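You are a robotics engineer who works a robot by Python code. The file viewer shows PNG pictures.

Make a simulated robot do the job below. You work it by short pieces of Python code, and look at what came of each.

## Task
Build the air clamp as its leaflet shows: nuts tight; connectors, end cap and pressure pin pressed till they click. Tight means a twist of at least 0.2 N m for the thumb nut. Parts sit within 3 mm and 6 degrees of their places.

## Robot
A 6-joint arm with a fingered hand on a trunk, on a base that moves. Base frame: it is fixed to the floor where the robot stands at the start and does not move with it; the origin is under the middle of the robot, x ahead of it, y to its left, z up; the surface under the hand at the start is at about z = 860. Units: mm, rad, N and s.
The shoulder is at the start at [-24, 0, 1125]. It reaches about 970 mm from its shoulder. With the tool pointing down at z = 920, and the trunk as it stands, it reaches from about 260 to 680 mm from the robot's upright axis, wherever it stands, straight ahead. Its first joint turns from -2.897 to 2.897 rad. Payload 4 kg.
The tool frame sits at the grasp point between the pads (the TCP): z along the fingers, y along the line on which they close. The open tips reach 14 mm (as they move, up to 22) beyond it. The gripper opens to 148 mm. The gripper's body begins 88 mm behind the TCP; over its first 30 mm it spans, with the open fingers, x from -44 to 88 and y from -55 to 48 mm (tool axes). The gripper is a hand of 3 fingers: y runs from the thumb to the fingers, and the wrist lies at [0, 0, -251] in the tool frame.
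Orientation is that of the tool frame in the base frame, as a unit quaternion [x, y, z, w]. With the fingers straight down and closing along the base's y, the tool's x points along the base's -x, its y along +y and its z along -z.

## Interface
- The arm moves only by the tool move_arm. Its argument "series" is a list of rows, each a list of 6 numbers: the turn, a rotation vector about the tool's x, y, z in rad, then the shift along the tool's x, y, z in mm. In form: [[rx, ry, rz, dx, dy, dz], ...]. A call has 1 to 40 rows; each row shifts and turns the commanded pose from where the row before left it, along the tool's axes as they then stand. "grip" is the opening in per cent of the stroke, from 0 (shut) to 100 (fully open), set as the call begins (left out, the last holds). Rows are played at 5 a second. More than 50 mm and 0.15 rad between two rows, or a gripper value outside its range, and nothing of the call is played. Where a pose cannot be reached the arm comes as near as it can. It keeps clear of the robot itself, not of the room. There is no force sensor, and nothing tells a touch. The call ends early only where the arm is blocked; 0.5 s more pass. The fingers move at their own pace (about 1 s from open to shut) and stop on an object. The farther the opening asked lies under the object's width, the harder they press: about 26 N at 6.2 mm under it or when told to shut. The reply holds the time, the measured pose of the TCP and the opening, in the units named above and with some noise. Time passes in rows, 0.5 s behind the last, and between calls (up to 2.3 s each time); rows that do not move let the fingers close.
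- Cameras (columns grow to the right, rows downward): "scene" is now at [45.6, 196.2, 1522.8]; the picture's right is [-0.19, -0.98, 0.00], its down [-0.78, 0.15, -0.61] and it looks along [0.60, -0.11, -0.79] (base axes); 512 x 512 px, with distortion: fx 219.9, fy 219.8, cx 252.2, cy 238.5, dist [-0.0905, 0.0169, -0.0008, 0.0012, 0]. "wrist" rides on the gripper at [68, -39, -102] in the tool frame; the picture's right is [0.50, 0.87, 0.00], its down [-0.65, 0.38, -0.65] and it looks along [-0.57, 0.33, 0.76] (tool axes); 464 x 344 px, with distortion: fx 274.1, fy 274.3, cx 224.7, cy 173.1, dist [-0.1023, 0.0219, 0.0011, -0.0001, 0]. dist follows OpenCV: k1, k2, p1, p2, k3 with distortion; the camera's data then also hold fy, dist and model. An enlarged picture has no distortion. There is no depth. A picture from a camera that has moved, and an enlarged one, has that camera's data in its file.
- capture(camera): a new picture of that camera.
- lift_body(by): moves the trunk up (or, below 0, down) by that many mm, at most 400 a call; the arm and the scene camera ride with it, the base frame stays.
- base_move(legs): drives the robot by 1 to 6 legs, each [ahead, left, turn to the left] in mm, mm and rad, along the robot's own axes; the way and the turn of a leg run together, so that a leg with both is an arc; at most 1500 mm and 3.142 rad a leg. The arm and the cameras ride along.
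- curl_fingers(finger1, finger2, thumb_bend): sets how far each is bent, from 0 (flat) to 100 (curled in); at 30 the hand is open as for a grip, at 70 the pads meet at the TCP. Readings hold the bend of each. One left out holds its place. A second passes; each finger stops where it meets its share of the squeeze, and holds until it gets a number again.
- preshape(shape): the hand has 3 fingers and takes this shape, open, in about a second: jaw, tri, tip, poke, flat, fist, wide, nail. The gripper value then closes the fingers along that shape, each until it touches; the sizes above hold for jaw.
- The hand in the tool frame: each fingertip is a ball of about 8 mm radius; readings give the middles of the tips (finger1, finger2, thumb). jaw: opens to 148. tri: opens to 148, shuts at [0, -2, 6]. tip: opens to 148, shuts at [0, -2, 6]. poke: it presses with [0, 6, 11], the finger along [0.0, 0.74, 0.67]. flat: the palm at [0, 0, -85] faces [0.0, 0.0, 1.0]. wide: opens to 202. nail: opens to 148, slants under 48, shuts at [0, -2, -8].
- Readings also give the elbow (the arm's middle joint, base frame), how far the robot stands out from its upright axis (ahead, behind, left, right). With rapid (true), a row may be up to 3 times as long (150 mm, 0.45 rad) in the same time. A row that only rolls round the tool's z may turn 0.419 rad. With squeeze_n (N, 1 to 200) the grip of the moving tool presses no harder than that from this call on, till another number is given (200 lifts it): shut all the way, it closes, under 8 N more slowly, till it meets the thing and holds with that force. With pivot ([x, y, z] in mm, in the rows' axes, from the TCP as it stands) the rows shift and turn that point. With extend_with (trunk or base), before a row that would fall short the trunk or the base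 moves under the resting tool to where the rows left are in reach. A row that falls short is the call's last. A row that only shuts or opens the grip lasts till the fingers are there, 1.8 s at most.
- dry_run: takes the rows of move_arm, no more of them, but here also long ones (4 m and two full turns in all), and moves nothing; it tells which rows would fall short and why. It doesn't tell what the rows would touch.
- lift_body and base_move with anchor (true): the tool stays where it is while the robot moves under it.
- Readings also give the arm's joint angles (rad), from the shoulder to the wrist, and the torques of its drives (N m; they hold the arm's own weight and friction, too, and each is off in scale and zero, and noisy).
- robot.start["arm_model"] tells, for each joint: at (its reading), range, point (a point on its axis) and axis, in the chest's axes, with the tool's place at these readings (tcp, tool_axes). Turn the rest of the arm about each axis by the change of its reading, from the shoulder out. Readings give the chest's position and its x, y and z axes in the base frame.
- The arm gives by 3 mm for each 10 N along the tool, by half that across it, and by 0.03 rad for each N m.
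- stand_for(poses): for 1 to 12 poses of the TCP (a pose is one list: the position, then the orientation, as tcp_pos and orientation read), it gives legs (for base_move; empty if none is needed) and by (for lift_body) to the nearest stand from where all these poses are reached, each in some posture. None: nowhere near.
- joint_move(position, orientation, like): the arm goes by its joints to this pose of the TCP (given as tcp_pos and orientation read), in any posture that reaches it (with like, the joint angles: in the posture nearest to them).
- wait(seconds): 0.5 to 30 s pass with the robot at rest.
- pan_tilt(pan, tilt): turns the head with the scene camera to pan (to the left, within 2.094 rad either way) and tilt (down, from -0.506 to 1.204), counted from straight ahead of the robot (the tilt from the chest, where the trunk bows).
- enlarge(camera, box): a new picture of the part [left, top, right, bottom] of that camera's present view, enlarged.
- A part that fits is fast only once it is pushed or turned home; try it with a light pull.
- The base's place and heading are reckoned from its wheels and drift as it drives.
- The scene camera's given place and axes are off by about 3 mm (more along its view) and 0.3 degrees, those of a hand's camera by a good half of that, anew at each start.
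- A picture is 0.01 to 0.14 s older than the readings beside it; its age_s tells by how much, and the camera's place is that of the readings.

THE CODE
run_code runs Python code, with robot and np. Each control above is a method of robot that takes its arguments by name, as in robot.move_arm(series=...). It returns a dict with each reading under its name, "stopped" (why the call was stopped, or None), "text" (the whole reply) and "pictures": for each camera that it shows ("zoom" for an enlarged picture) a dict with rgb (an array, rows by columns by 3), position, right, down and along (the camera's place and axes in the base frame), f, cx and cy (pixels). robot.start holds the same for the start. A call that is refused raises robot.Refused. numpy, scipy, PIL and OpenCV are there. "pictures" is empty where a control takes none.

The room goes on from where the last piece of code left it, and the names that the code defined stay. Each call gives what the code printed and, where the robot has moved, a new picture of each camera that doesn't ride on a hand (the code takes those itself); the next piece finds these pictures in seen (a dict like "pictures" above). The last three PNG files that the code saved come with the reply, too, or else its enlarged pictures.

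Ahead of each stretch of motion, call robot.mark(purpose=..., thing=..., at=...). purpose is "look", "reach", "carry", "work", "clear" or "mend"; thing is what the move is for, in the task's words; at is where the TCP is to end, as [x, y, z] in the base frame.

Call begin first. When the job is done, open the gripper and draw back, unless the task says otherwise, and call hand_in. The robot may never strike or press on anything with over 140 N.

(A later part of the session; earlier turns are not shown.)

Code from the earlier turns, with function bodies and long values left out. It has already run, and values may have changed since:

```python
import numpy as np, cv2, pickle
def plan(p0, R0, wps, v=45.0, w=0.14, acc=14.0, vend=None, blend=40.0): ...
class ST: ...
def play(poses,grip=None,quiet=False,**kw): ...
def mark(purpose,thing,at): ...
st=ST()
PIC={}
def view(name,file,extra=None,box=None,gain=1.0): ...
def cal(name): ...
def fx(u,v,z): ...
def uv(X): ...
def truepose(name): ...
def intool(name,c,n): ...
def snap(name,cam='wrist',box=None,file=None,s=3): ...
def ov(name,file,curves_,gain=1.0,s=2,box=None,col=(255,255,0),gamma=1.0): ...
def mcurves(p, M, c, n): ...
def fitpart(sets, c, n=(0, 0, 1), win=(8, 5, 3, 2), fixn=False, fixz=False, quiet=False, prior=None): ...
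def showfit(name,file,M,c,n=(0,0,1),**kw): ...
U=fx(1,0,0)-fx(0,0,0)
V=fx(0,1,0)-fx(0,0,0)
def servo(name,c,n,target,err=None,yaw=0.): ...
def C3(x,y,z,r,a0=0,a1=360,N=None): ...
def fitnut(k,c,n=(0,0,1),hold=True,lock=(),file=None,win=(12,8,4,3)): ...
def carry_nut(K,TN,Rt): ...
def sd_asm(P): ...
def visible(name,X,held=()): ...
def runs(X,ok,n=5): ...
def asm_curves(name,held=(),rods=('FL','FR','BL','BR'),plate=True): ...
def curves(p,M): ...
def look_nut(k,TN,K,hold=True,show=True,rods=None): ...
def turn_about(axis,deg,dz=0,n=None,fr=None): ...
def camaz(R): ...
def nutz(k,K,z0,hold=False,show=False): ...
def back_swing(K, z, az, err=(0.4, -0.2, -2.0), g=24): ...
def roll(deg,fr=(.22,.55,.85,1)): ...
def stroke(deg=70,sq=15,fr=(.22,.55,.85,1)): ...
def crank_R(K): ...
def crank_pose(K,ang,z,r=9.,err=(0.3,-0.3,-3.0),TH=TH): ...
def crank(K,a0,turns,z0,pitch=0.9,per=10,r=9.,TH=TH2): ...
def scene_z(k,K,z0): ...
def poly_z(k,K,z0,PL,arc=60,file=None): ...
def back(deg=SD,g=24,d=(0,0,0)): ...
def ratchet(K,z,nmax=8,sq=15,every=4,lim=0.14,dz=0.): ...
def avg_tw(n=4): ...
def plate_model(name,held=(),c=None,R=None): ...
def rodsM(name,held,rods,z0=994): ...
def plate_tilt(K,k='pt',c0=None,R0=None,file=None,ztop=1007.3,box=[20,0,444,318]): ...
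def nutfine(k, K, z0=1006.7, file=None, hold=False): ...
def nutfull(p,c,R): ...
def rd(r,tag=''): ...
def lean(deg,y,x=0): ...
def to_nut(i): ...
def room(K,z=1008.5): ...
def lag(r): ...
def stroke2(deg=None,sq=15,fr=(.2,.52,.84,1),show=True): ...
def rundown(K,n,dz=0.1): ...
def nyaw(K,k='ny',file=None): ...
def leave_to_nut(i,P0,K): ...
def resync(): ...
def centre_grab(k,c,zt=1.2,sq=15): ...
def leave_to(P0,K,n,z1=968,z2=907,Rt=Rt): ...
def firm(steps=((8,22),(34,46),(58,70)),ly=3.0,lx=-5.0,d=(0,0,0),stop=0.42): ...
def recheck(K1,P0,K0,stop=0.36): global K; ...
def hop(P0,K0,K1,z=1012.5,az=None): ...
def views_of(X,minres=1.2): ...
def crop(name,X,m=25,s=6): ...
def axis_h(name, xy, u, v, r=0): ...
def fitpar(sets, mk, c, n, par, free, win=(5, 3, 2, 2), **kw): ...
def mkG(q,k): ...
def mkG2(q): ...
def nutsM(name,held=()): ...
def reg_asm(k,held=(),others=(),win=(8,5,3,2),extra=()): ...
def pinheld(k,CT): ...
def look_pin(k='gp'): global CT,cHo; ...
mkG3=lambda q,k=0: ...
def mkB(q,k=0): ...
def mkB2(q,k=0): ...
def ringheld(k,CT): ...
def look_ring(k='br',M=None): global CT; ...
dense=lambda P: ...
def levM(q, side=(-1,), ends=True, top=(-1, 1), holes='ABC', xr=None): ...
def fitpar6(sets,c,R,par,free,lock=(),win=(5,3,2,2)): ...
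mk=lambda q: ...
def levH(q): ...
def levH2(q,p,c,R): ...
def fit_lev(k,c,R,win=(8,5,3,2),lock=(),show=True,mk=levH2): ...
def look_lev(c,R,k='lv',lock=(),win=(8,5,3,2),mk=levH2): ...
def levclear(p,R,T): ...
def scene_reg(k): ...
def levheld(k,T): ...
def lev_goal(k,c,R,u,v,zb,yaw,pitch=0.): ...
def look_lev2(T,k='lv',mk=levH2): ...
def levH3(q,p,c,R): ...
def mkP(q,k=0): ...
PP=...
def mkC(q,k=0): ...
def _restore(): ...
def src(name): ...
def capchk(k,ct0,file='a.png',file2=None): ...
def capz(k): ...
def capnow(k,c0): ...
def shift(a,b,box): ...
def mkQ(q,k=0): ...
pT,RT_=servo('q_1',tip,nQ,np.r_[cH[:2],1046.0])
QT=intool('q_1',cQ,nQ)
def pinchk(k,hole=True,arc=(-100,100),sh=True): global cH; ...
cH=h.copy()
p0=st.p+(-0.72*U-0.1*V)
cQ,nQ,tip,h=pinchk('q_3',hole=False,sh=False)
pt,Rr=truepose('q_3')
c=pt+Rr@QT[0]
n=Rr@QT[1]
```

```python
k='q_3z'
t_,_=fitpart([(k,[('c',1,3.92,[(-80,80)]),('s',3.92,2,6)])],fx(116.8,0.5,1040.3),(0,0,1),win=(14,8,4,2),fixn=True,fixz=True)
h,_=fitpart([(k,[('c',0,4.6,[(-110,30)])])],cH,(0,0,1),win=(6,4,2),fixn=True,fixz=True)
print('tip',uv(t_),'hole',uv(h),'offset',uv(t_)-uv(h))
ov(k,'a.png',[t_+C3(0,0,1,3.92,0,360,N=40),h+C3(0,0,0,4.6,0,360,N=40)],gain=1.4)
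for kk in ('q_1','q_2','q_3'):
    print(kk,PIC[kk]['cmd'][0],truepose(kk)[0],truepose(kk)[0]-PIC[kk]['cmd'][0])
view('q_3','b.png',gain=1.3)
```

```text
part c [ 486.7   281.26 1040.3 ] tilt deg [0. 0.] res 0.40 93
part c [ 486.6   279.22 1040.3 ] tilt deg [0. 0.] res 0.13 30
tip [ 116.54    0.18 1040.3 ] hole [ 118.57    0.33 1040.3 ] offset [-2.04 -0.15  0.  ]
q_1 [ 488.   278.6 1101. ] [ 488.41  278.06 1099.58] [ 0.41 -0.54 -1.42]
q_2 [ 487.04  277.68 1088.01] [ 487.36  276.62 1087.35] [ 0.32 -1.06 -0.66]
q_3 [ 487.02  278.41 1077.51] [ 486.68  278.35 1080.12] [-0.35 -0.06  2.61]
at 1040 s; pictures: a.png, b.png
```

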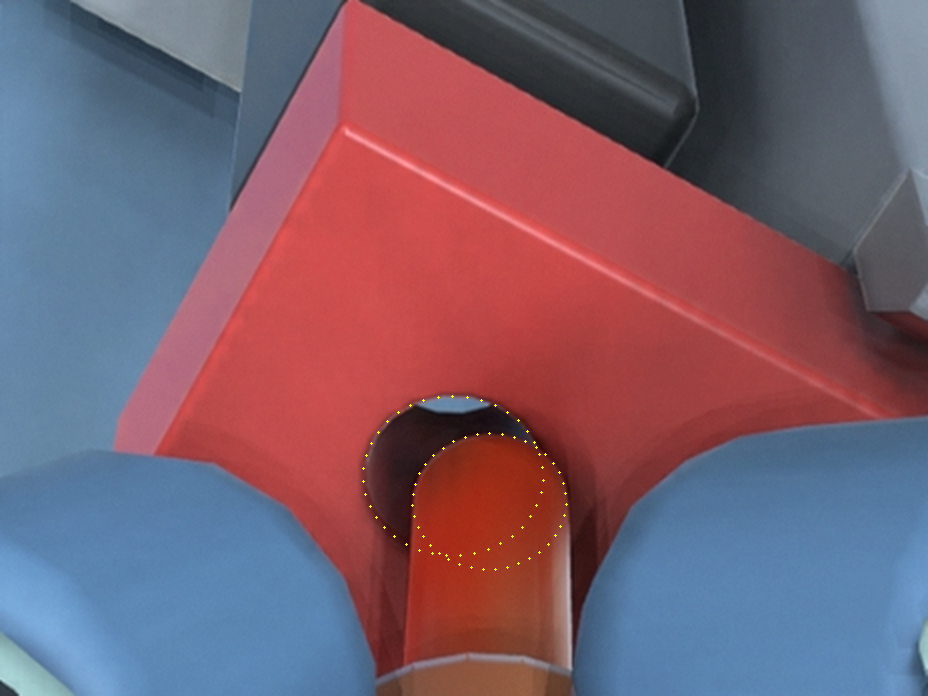

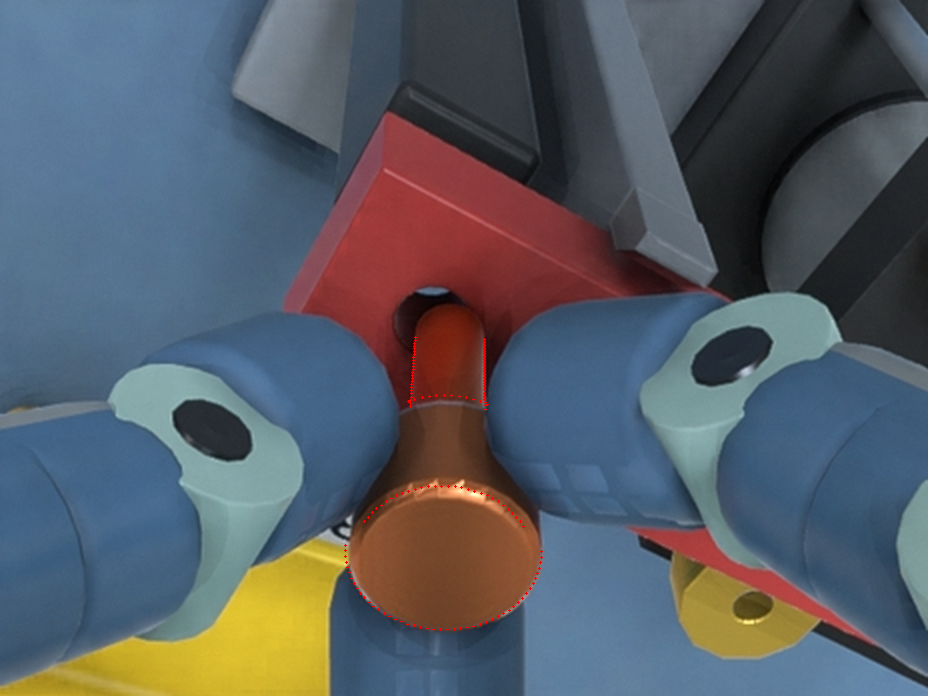

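```python
p0=st.p.copy()
pT=p0+[0,0,4.6]+1.6*U+0.1*V
mark('mend','pressure pin',pT)
r=play([(p0+[0,0,4.0],st.R),(pT,st.R)])
def tipchk(k,z):
    snap(k,box=[140,55,320,190],s=2);snap(k+'z',box=[185,75,265,135],s=2);snap(k+'w',box=[70,0,390,240],s=2)
    pt,Rr=truepose(k+'w');reg_asm(k+'w',[(pt+Rr@np.array([0,1,8]),20)],others=(k,k+'z'))
    pt,Rr=truepose(k);z=pt[2]-z
    t_,_=fitpart([(k+'z',[('c',1,3.92,[(-80,80)]),('s',3.92,2,6)])],np.r_[(pt+Rr@(QT[0]+PP['L']*QT[1]))[:2],z],(0,0,1),win=(20,12,6,3,2),fixn=True,fixz=True,quiet=True)
    h,_=fitpart([(k+'z',[('c',0,4.6,[(-80,80)])])],cH,(0,0,1),win=(8,4,2),fixn=True,fixz=True,quiet=True)
    print('tcp',pt,'tip',uv(t_),'hole',uv(h),'offset',uv(t_)-uv(h))
    ov(k+'z','a.png',[t_+C3(0,0,1,3.92,0,360,N=40),h+C3(0,0,0,4.6,0,360,N=40)],gain=1.4)
    return t_,h
t_,h=tipchk('q_4',40.1)
```

```text
t 1041.0 tcp [ 486.1  278.3 1083. ] err [-0.83  1.49  0.89] rot err deg [ 0.07 -0.11  0.  ] w 13.3 stopped None
  tips [[12.7, 7.8, 4.6], [-13.2, 6.6, 5.3], [-0.6, -12.0, 6.0]] q [-0.284, 0.079, 0.0, 1.923, -0.04, 1.005, -0.803] tau [-0.26, -17.14, -0.64, -5.51, -0.07, 0.19, -0.16]
reg [-0.2  -0.97  0.68 -0.15 -0.08 -0.18] res 0.23 126
tcp [ 485.85  278.35 1081.66] tip [ 116.76   -1.32 1041.56] hole [ 118.42    0.21 1040.3 ] offset [-1.66 -1.53  1.26]
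at 1041 s; pictures: scene, a.png
```

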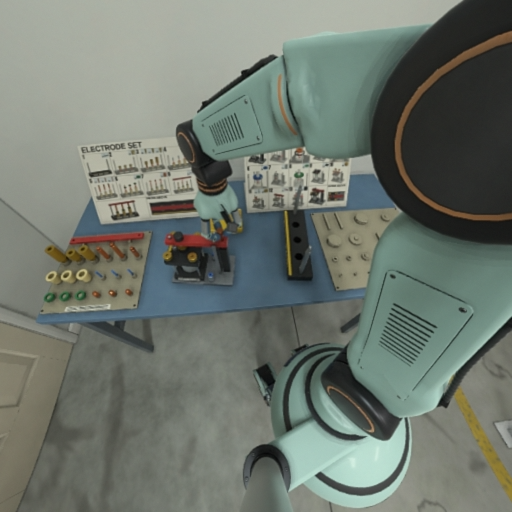

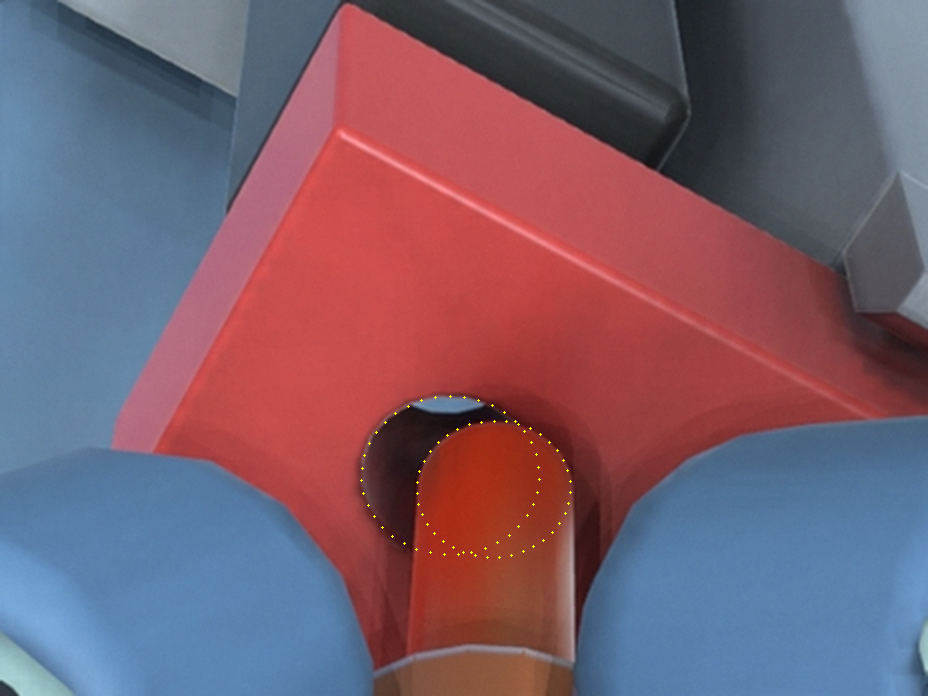

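```python
pT=st.p+1.7*U+1.2*V+[0,0,0.2]
mark('mend','pressure pin',pT)
r=play([(pT,st.R)])
t_,h=tipchk('q_5',40.6)
```

```text
t 1041.5 tcp [ 488.9  277.  1082.6] err [0.98 2.02 0.29] rot err deg [ 0.07 -0.11 -0.11] w 13.3 stopped None
  tips [[12.7, 7.8, 4.6], [-13.2, 6.6, 5.3], [-0.6, -12.0, 6.0]] q [-0.278, 0.08, 0.0, 1.922, -0.038, 1.005, -0.812] tau [-0.57, -16.3, -0.8, -5.61, -0.09, 0.21, -0.14]
reg [-1.08 -0.63  0.42 -0.18 -0.15 -0.18] res 0.22 122
tcp [ 487.8   275.99 1081.56] tip [ 118.71    1.11 1040.96] hole [ 118.72    0.36 1040.3 ] offset [-0.01  0.75  0.66]
at 1042 s; pictures: scene, a.png
```

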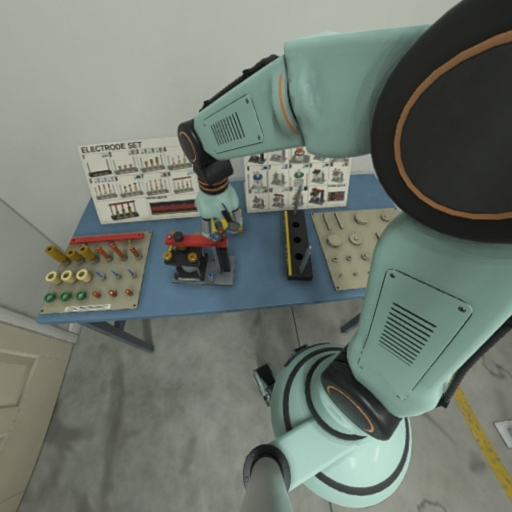

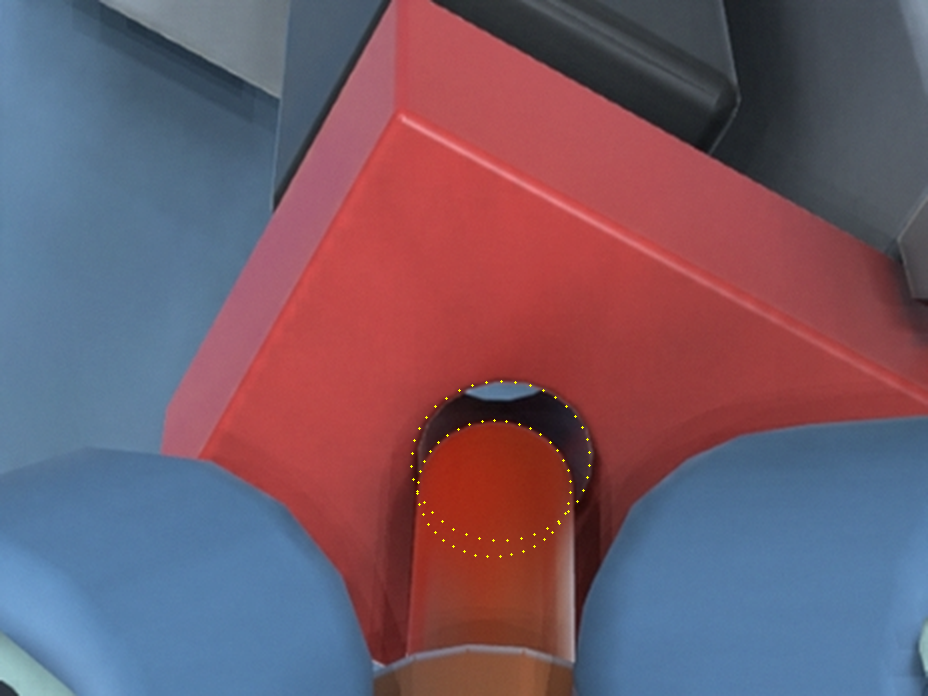

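```python
p0=st.p-0.55*V
mark('carry','pressure pin',p0-[0,0,5])
r=play([(p0-[0,0,1.2],st.R),(p0-[0,0,3],st.R),(p0-[0,0,5],st.R)])
snap('q_6z',box=[185,75,265,135],s=2,file='a.png')
```

```text
t 1042.6 tcp [ 487.   276.7 1077.6] err [-0.37  1.66  0.29] rot err deg [ 0.07 -0.11  0.  ] w 14.8 stopped None
  tips [[12.7, 7.8, 4.6], [-13.2, 8.6, 6.5], [0.2, -12.2, 5.2]] q [-0.276, 0.086, 0.0, 1.929, -0.038, 0.993, -0.812] tau [-0.48, -17.76, -0.55, -5.52, -0.26, 0.15, -0.06]
at 1043 s; pictures: scene, a.png
```

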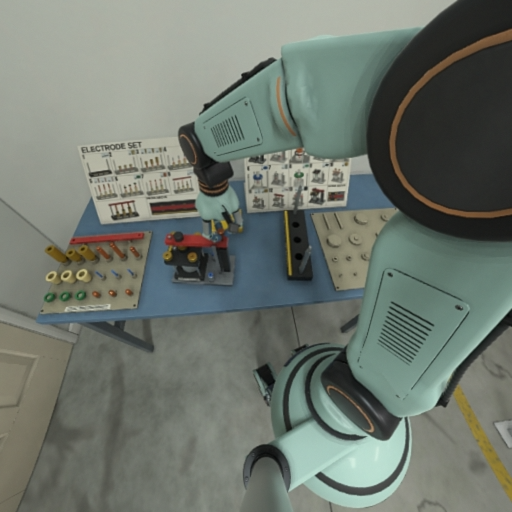

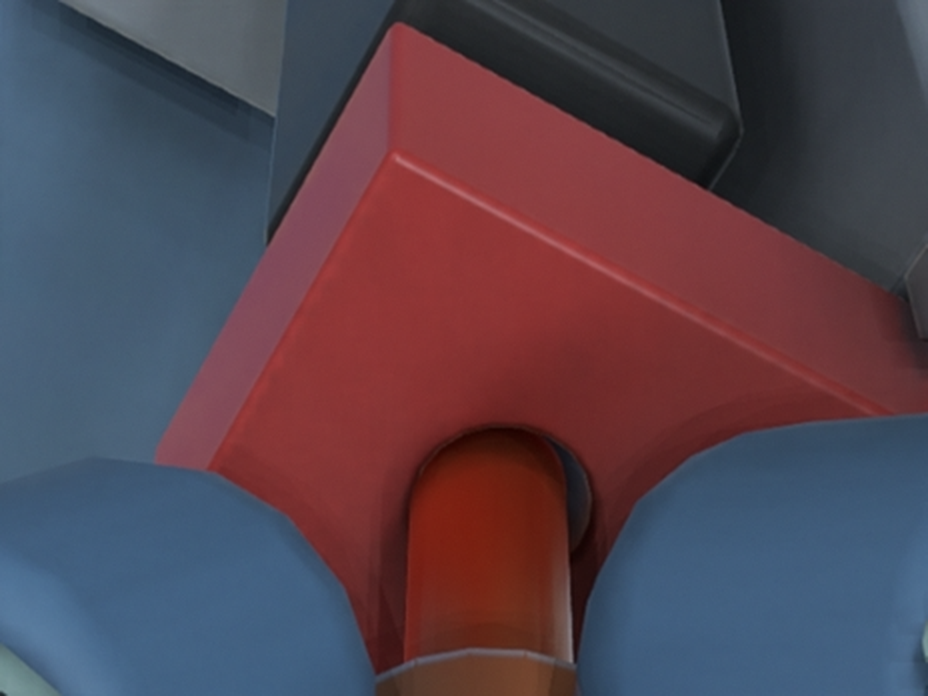

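```python
p0=st.p.copy()
seq=[(2,0.6),(5,1.2),(9,1.6),(13,1.8),(16,1.8)]
mark('carry','pressure pin',p0-[0,0,16]-1.8*U)
r=play([(p0-[0,0,z]-du*U,st.R) for z,du in seq])
snap('q_7',box=[140,55,320,190],s=2,file='a.png')
```

```text
t 1043.9 tcp [ 486.8  277.1 1064.3] err [-0.79  0.27  2.99] rot err deg [ 0.07 -0.11  0.  ] w 14.8 stopped None
  tips [[12.7, 7.8, 4.6], [-12.9, 7.5, 4.7], [0.2, -12.2, 5.2]] q [-0.279, 0.103, 0.0, 1.95, -0.042, 0.953, -0.805] tau [-0.21, -16.28, -0.8, -4.34, 0.02, 0.25, -0.11]
at 1044 s; pictures: scene, a.png
```

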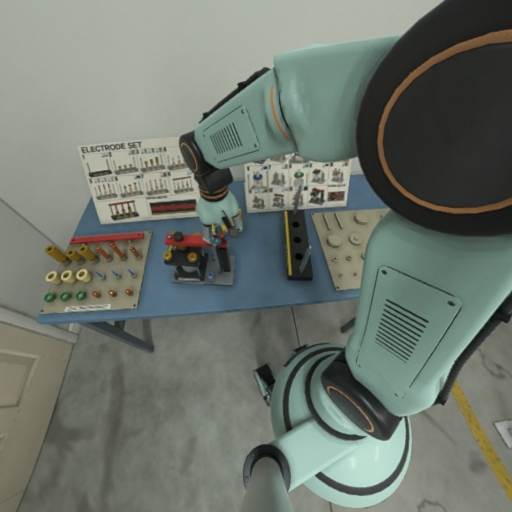

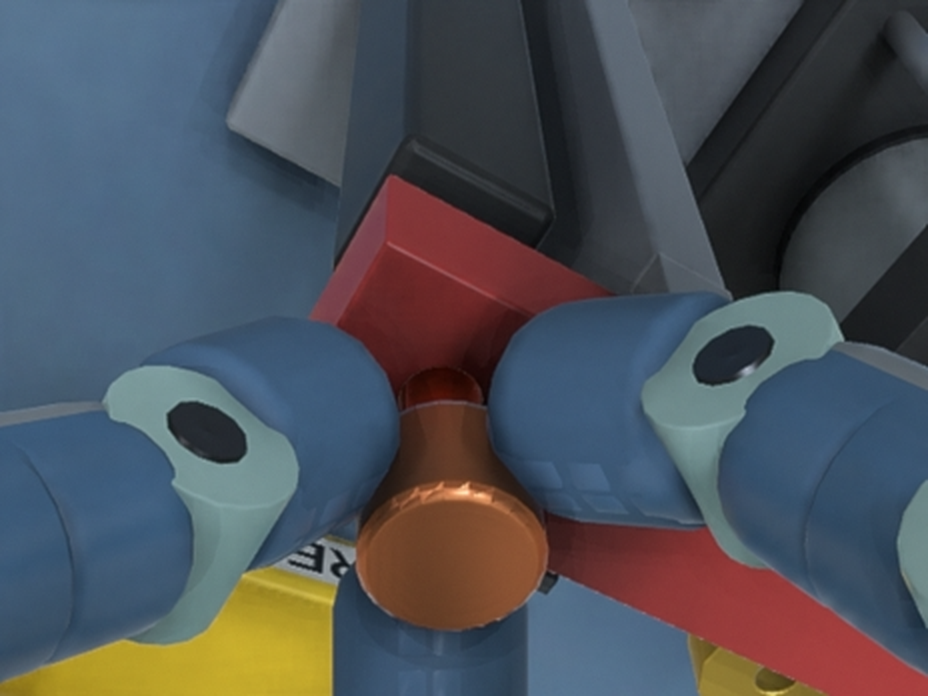

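```python
p0=st.p.copy()
mark('clear','pressure pin',p0+[0,0,8])
r=play([(p0+[0,0,1],st.R),(p0+[0,0,3],st.R),(p0+[0,0,8],st.R)],grip=23,squeeze_n=15)
def headchk(k,z0,M=None,win=(20,12,6,3,2),file='a.png',held=[]):
    M=M or mkP(PP)
    snap(k,box=[150,60,310,180],s=2);snap(k+'w',box=[70,0,390,240],s=2)
    pt,Rr=truepose(k+'w');reg_asm(k+'w',[(pt+Rr@np.array([0,1,4]),20)] if held else [],others=(k,))
    c,n=fitpart([(k,M)],fx(118.6,0.4,z0),(0,0,1),win=win,fixn=True,quiet=True)
    o=np.array(cal(k)['position']);ray=(c-o);w=fx(118.6,0.4,0)-o;t=(w[:2]@ray[:2])/(ray[:2]@ray[:2]);ca=o+t*ray
    print('head',uv(c),'on the axis',uv(ca),'tcp',truepose(k)[0],'cmd',st.p)
    showfit(k,file,mkP(PP),c,n,gain=1.3)
    return ca
snap('q_8',box=[150,60,310,180],s=2)
ov('q_8','a.png',[fx(118.6,0.4,0)+C3(0,0,z,8.9,0,360,N=40) for z in (1040.3,1054.2)],gain=1.3)
```

```text
t 1044.9 tcp [ 486.6  277.1 1069.3] err [-0.99  0.27 -0.01] rot err deg [ 0.07 -0.11  0.  ] w 34.6 stopped None
  tips [[21.2, 12.0, 6.0], [-22.0, 13.2, 6.6], [-0.1, -23.8, 5.7]] q [-0.281, 0.096, 0.0, 1.943, -0.04, 0.967, -0.806] tau [-0.51, -17.13, -0.55, -5.57, -0.07, 0.25, -0.14]
at 1045 s; pictures: scene, a.png
```

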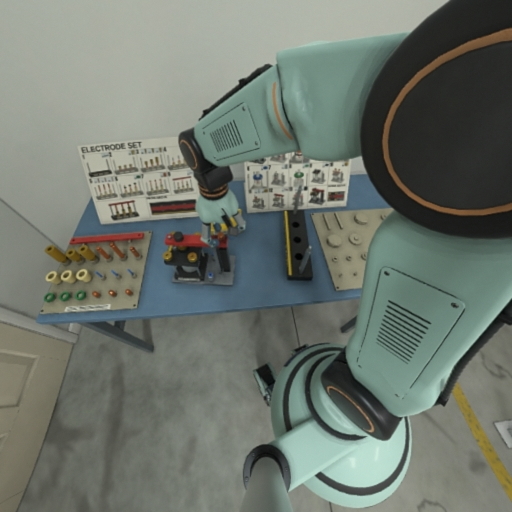

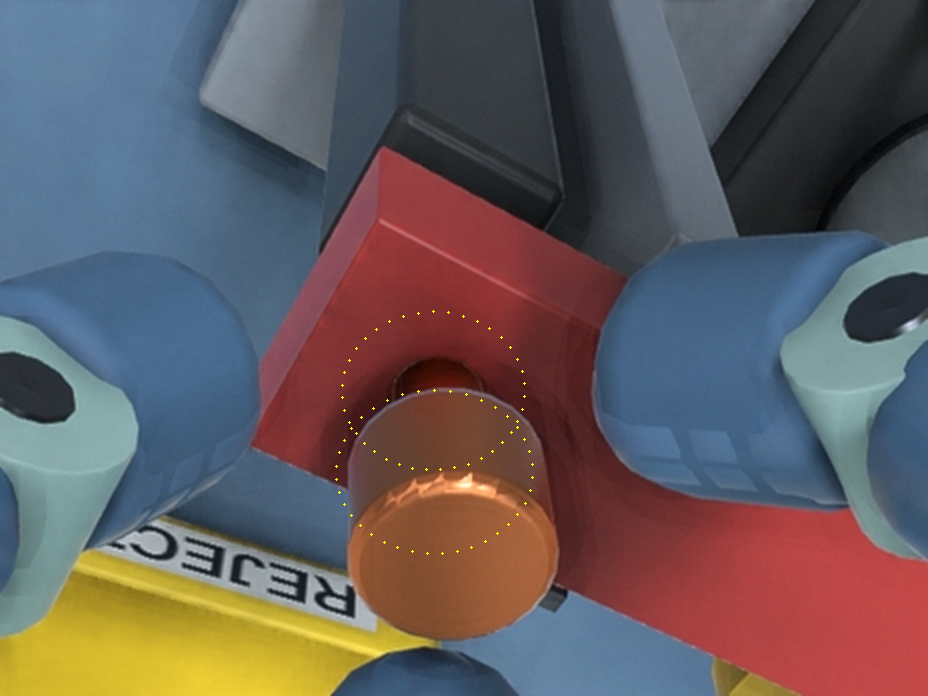

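```python
snap('lf13',cam='scene',box=[300,184,356,212],s=2,file='a.png')
print([k for k in PIC if 'leaf' in k or k.startswith('lf') or k.startswith('L')][:60])
snap('sc_pin',cam='scene',box=[195,215,255,275],s=2,file='b.png')
```

```text
['leaf', 'lf', 'lf13']
at 1045 s; pictures: a.png, b.png
```

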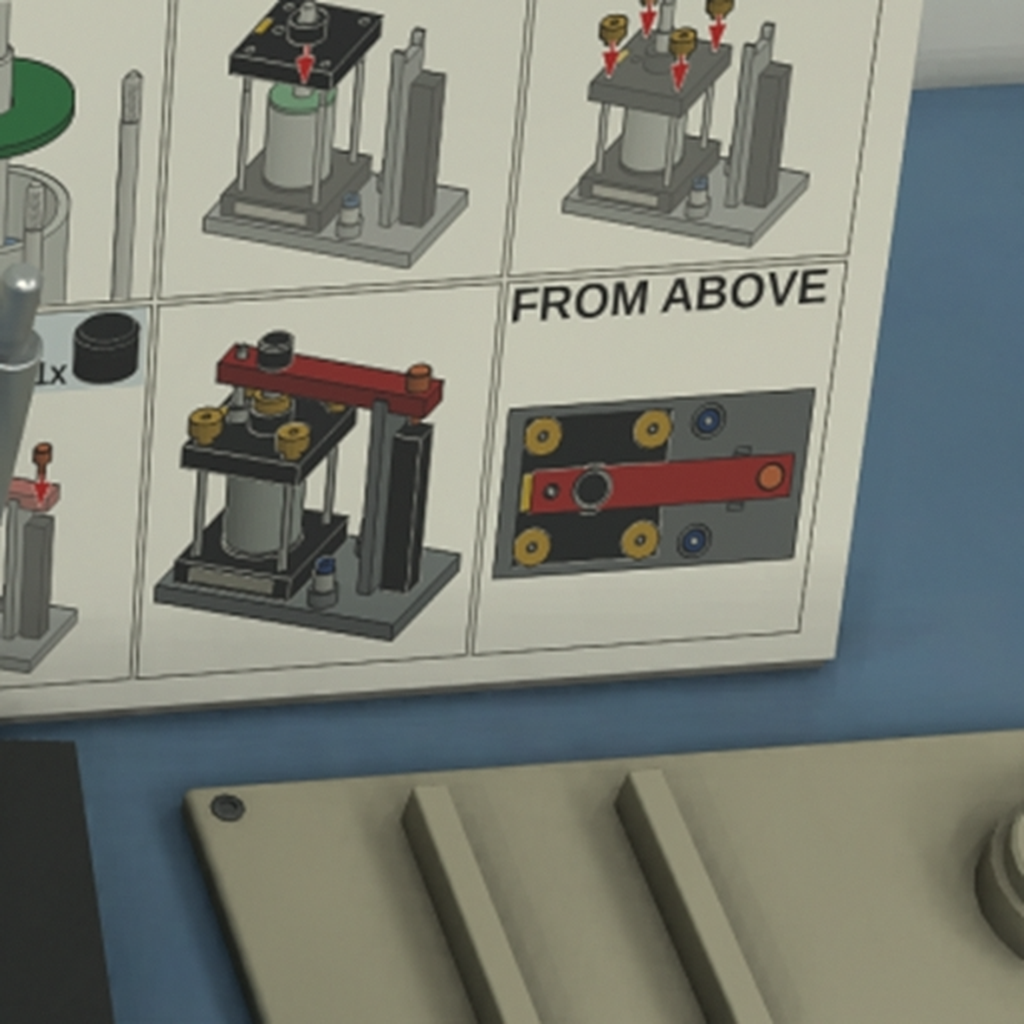

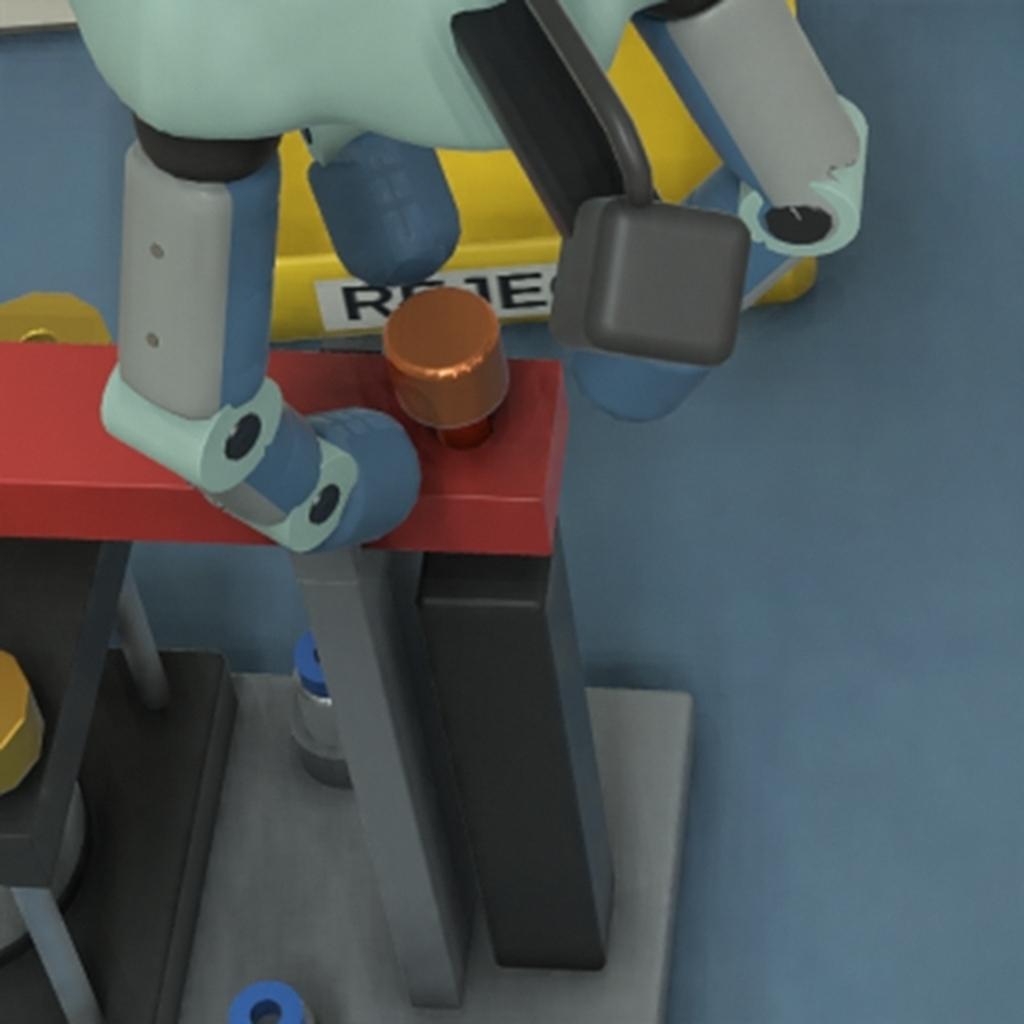

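```python
snap('q_8w',box=[70,0,390,240],s=2);reg_asm('q_8w',[],others=('q_8',))
c,n=fitpart([('q_8',mkP(PP))],fx(117.3,0.4,1068),(0,0,1),win=(12,6,3,2));print(uv(c),'tilt uv',np.degrees([n@U,n@V]))
src('scene_reg')
snap('sc_w',cam='scene',box=[160,215,240,290],s=2)
showfit('q_8','a.png',mkP(PP),c,n,gain=1.3)
```

```text
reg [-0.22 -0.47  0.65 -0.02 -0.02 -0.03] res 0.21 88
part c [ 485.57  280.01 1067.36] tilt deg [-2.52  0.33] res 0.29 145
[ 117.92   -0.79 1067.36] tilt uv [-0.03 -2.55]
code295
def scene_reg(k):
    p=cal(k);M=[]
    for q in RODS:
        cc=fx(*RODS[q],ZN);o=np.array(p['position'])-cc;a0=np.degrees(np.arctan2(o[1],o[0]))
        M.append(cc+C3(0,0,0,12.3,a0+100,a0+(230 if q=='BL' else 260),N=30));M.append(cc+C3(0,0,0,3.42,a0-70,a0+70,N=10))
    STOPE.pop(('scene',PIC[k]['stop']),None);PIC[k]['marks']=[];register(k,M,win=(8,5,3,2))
at 1045 s; pictures: a.png
```

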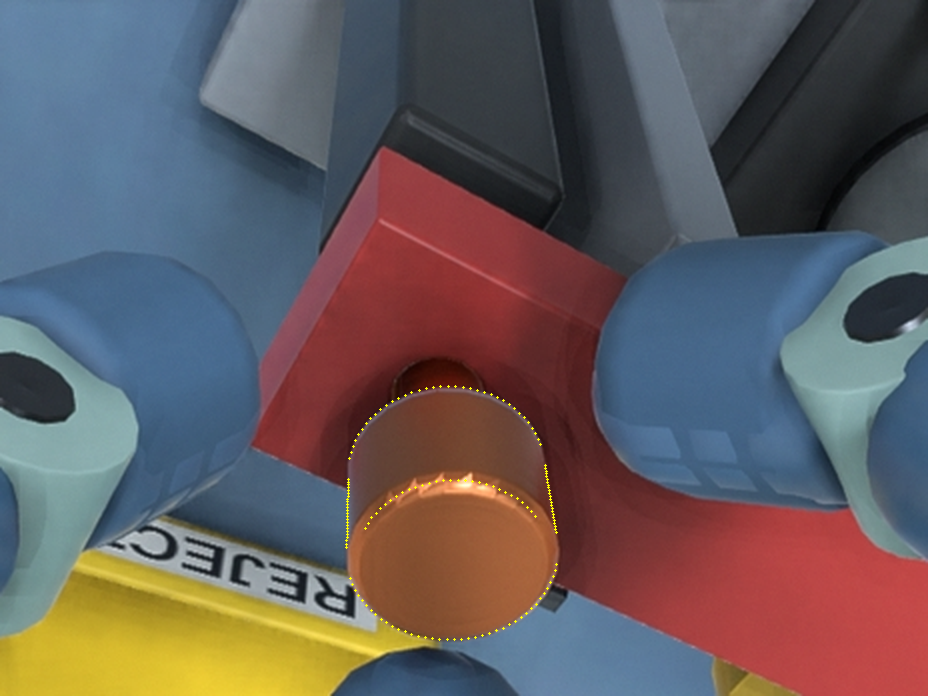

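```python
scene_reg('sc_w')
MH=[('s',8.88,-12.5,-2),('c',-13.9,8.88,[(-70,70)]),('c',-0.8,8.88,[(100,260)])]
c,n=fitpart([('q_8',MH),('sc_pin',MH)],c,(0,0,1),win=(12,6,3,2));print(uv(c),'tilt uv',np.degrees([n@U,n@V]),'axis at lever top',uv(c-n*(c[2]-1040.3)))
hs,_=fitpart([('sc_pin',[('c',0,4.6,[(-70,70)])])],fx(118.6,0.4,1040.3),(0,0,1),win=(10,6,3,2),fixn=True,fixz=True);print('hole scene',uv(hs))
hw,_=fitpart([('q_8',[('c',0,4.6,[(-70,70)])])],fx(118.6,0.4,1040.3),(0,0,1),win=(6,3,2),fixn=True,fixz=True);print('hole wrist',uv(hw))
ov('sc_pin','b.png',[x[0] for x in mcurves(cal('sc_pin'),MH,c,n)]+[hs+C3(0,0,0,4.6,0,360,N=30)],gain=1.3,s=3,box=(160,120,300,260))
ov('q_8','a.png',[x[0] for x in mcurves(cal('q_8'),MH,c,n)]+[hw+C3(0,0,0,4.6,0,360,N=30)],gain=1.3,s=4,box=(140,160,310,330))
```

```text
reg [ 0.26  0.66  0.38 -0.11  0.09 -0.13] res 0.23 138
part c [ 486.19  280.41 1066.91] tilt deg [-0.29  1.91] res 0.29 205
[ 117.45   -0.23 1066.91] tilt uv [-1.86 -0.52] axis at lever top [ 118.31    0.01 1040.32]
part c [ 490.32  280.2  1040.3 ] tilt deg [0. 0.] res 0.38 30
hole scene [ 117.15    3.9  1040.3 ]
part c [ 486.71  279.51 1040.3 ] tilt deg [0. 0.] res 0.24 40
hole wrist [ 118.28    0.39 1040.3 ]
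at 1045 s; pictures: b.png, a.png
```

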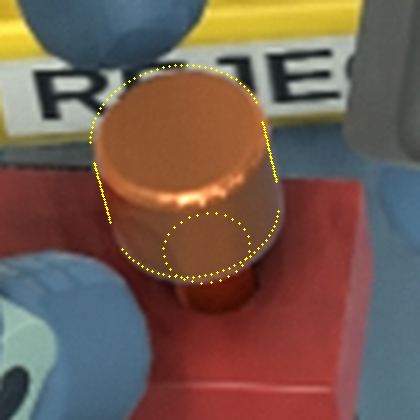

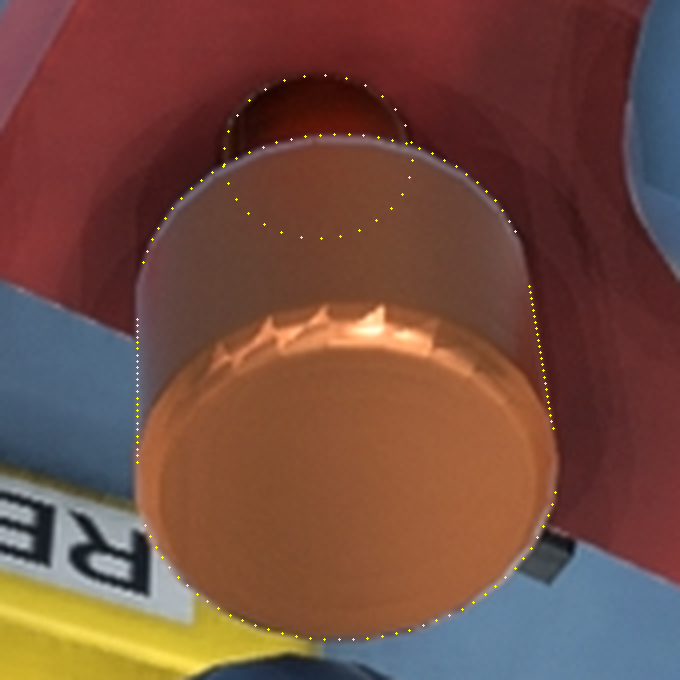

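```python
pt,Rr=truepose('q_8')
d=fx(117.9,0.1,1087.5)-pt;print(d)
p0=st.p+d
mark('work','pressure pin',p0-[0,0,17])
r=play([(st.p+[0,0,8],st.R),(st.p+[d[0]*.5,d[1]*.5,15],st.R),(p0,st.R)],quiet=True)
r=play([(p0,st.R)],grip=0,squeeze_n=15)
```

```text
[-0.12  2.32 19.09]
t 1047.8 tcp [ 487.1  278.9 1088.9] err [-0.37 -0.25  0.5 ] rot err deg [ 0.07 -0.11  0.  ] w 0.1 stopped None
  tips [[5.8, 2.7, 5.5], [-5.0, 2.8, 6.8], [-0.6, -7.7, 5.6]] q [-0.284, 0.077, 0.0, 1.906, -0.04, 1.023, -0.803] tau [-0.35, -16.77, -0.58, -5.47, -0.11, 0.19, -0.1]
at 1048 s; pictures: scene
```

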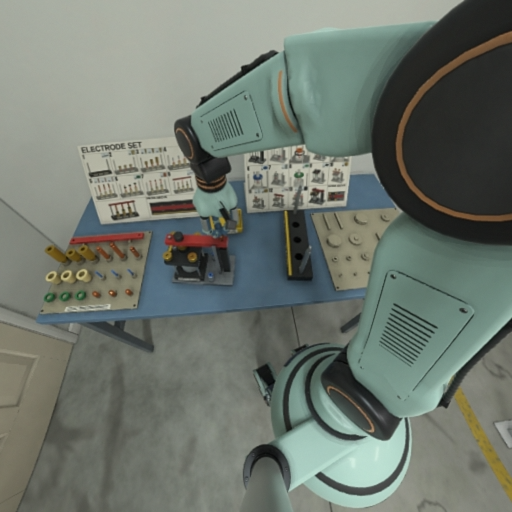

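```python
snap('q_9',box=[150,60,310,180],s=2);snap('q_9w',box=[70,0,390,240],s=2)
pt,Rr=truepose('q_9w');reg_asm('q_9w',[(pt+Rr@np.array([0,0,4]),22)],others=('q_9',))
pt,Rr=truepose('q_9');print(uv(pt),pt-st.p)
ov('q_9','a.png',[x[0] for x in mcurves(cal('q_9'),MH,c,n)],gain=1.3)
snap('sc_pin2',cam='scene',box=[195,215,255,275],s=2,file='b.png')
```

```text
reg [-0.35  0.09  0.38 -0.1  -0.08 -0.05] res 0.23 89
[ 118.52    1.03 1088.46] [-0.16  0.04  0.06]
at 1048 s; pictures: a.png, b.png
```

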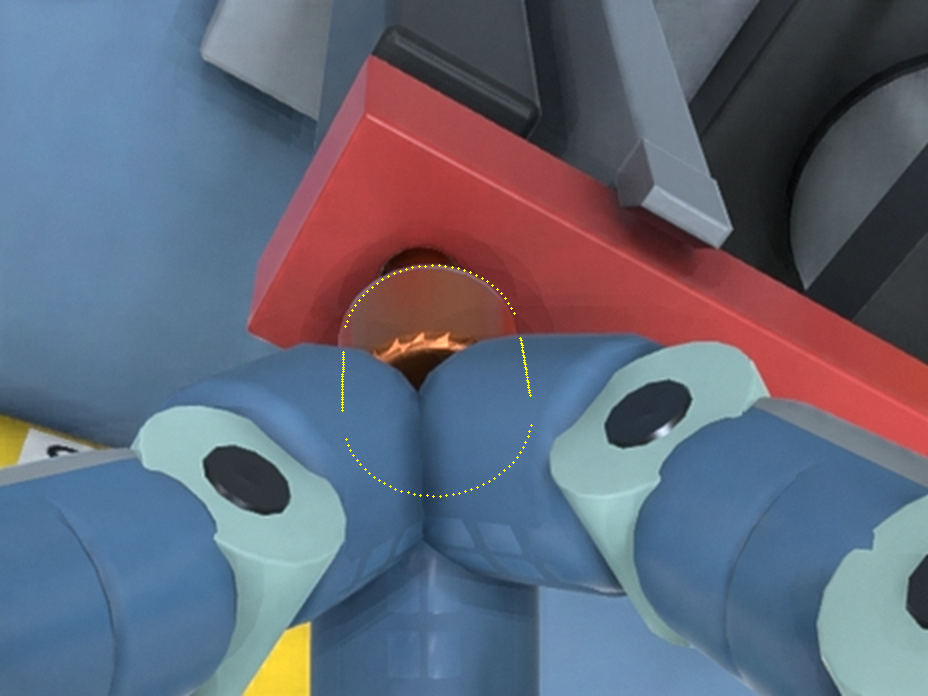

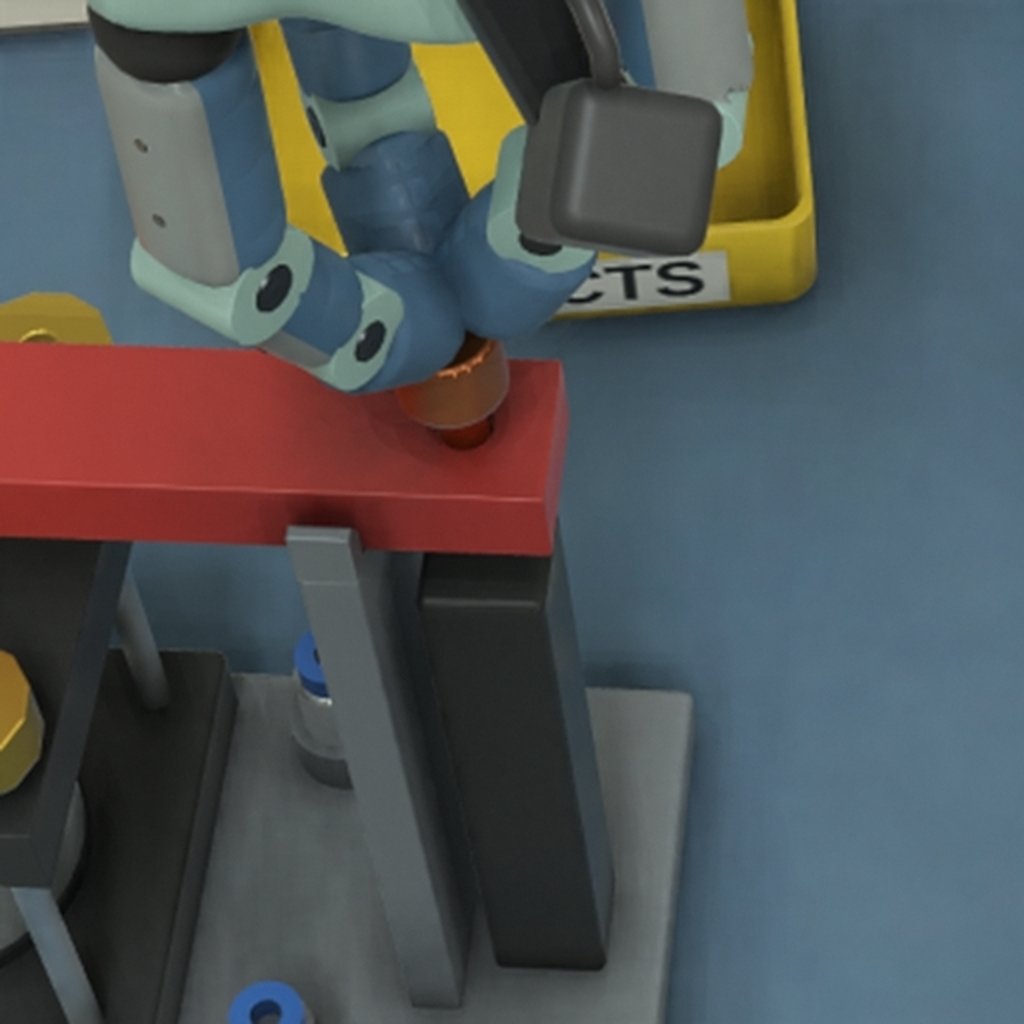

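```python
p0=st.p-1.1*U-0.8*V
mark('work','pressure pin',p0-[0,0,10])
r=play([(p0-[0,0,z],st.R) for z in (2.5,5,7.5,10)])
MHB=[('s',8.88,-13,-8),('c',-13.9,8.88,[(-70,70)])]
def headz(k,z0,win=(20,12,6,3,2)):
    snap(k,box=[150,60,310,180],s=2);snap(k+'w',box=[70,0,390,240],s=2)
    pt,Rr=truepose(k+'w');reg_asm(k+'w',[(pt+Rr@np.array([0,0,4]),22)],others=(k,))
    pt,Rr=truepose(k);print('tcp',uv(pt),pt-st.p)
    ov(k,'a.png',[fx(118.3,0.4,0)+C3(0,0,z,8.9,0,360,N=40) for z in (1040.3,)],gain=1.3)
headz('q_10',1062)
snap('sc_pin3',cam='scene',box=[160,215,250,280],s=2,file='b.png')
```

```text
t 1048.9 tcp [ 487.2  280.6 1081.9] err [0.4  0.26 3.5 ] rot err deg [ 0.17 -0.35 -0.  ] w 0.1 stopped None
  tips [[5.8, 2.7, 5.5], [-5.3, 2.6, 5.7], [0.0, -6.1, 6.0]] q [-0.29, 0.086, 0.0, 1.918, -0.044, 1.0, -0.798] tau [-0.72, -12.41, -0.75, -3.14, 0.16, 0.36, -0.09]
reg [-0.47 -0.39  0.04 -0.12 -0.11 -0.09] res 0.23 89
tcp [ 116.82    0.69 1081.13] [0.37 0.58 2.74]
at 1049 s; pictures: scene, a.png, b.png
```

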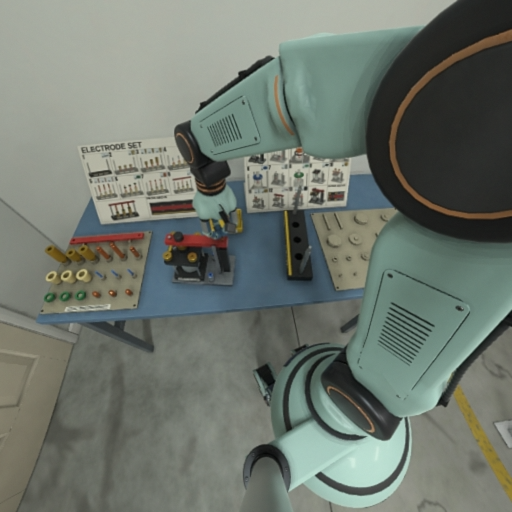

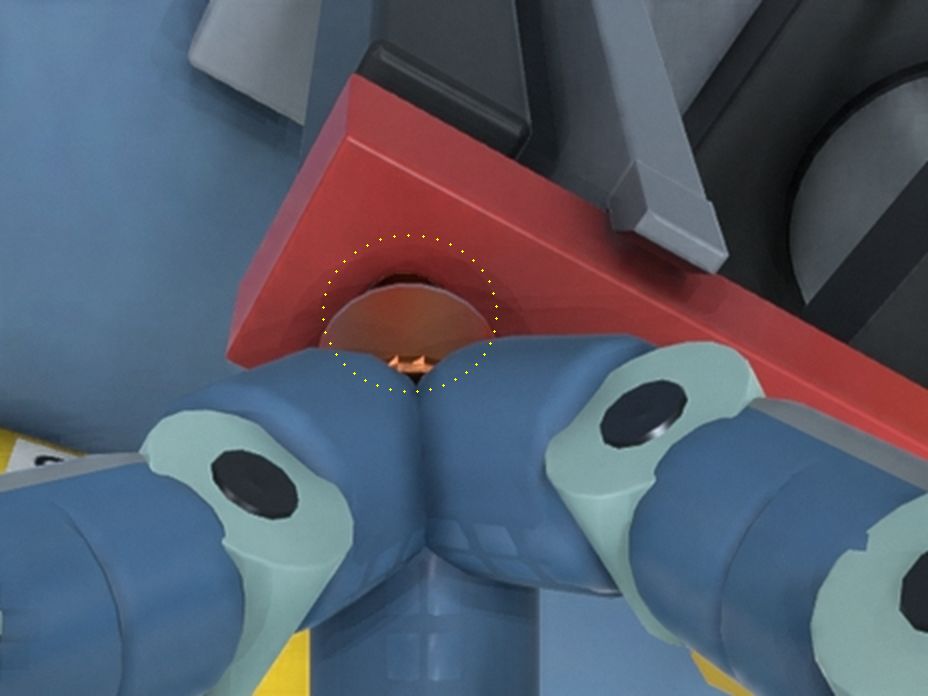

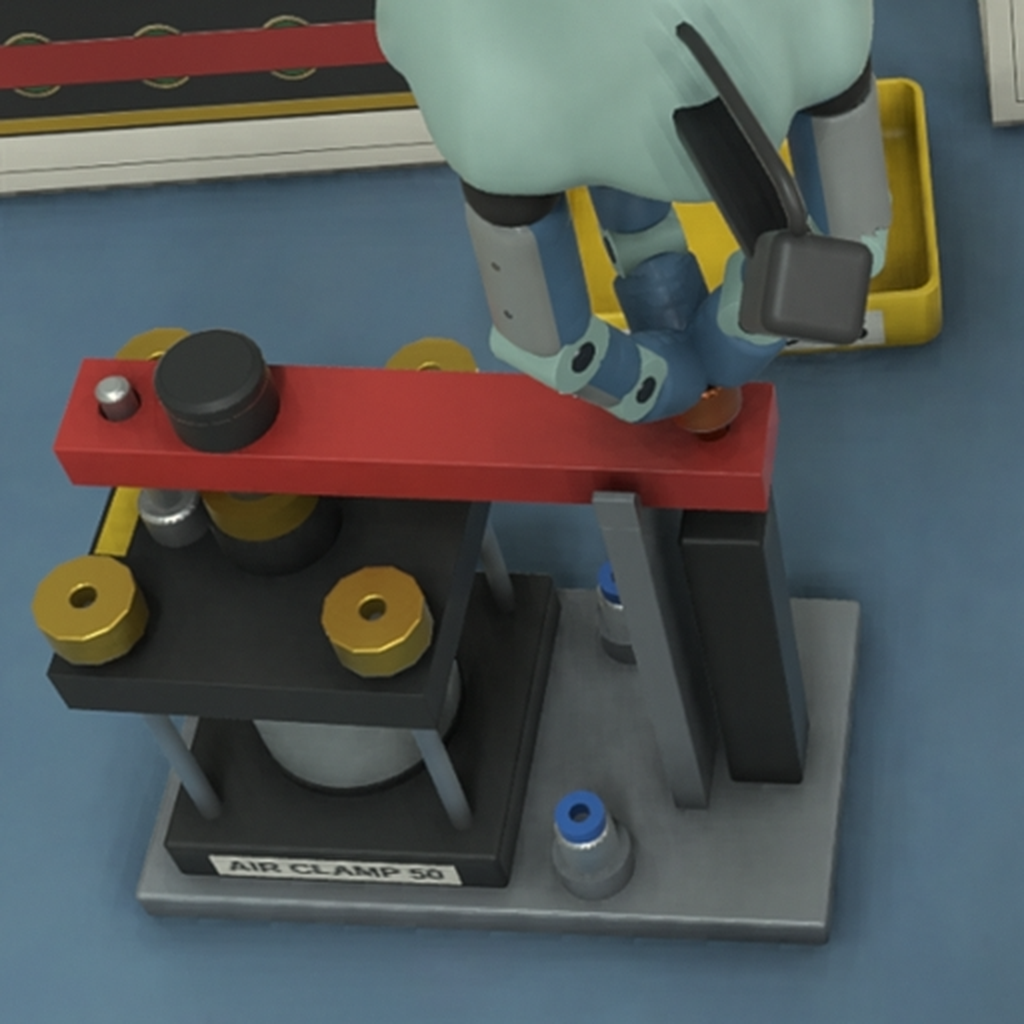

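```python
p0=st.p+0.5*U
mark('work','pressure pin',p0-[0,0,12])
r=play([(p0-[0,0,z],st.R) for z in (2.5,5,7.5,10,12)])
headz('q_11',1055)
snap('sc_pin4',cam='scene',box=[160,215,250,280],s=2,file='b.png')
```

```text
t 1050.3 tcp [ 486.5  280.4 1071.7] err [-0.24  0.56  5.3 ] rot err deg [ 0.16 -0.46 -0.  ] w 0.1 stopped None
  tips [[5.8, 2.7, 5.5], [-5.3, 2.6, 5.7], [0.0, -6.1, 6.0]] q [-0.288, 0.099, 0.0, 1.934, -0.044, 0.97, -0.796] tau [-0.9, -10.7, -0.67, -2.62, 0.29, 0.32, -0.05]
reg [-0.47 -0.44  0.32 -0.06 -0.07 -0.05] res 0.23 89
tcp [ 117.15    0.52 1071.  ] [0.22 0.77 4.6 ]
at 1050 s; pictures: scene, a.png, b.png
```

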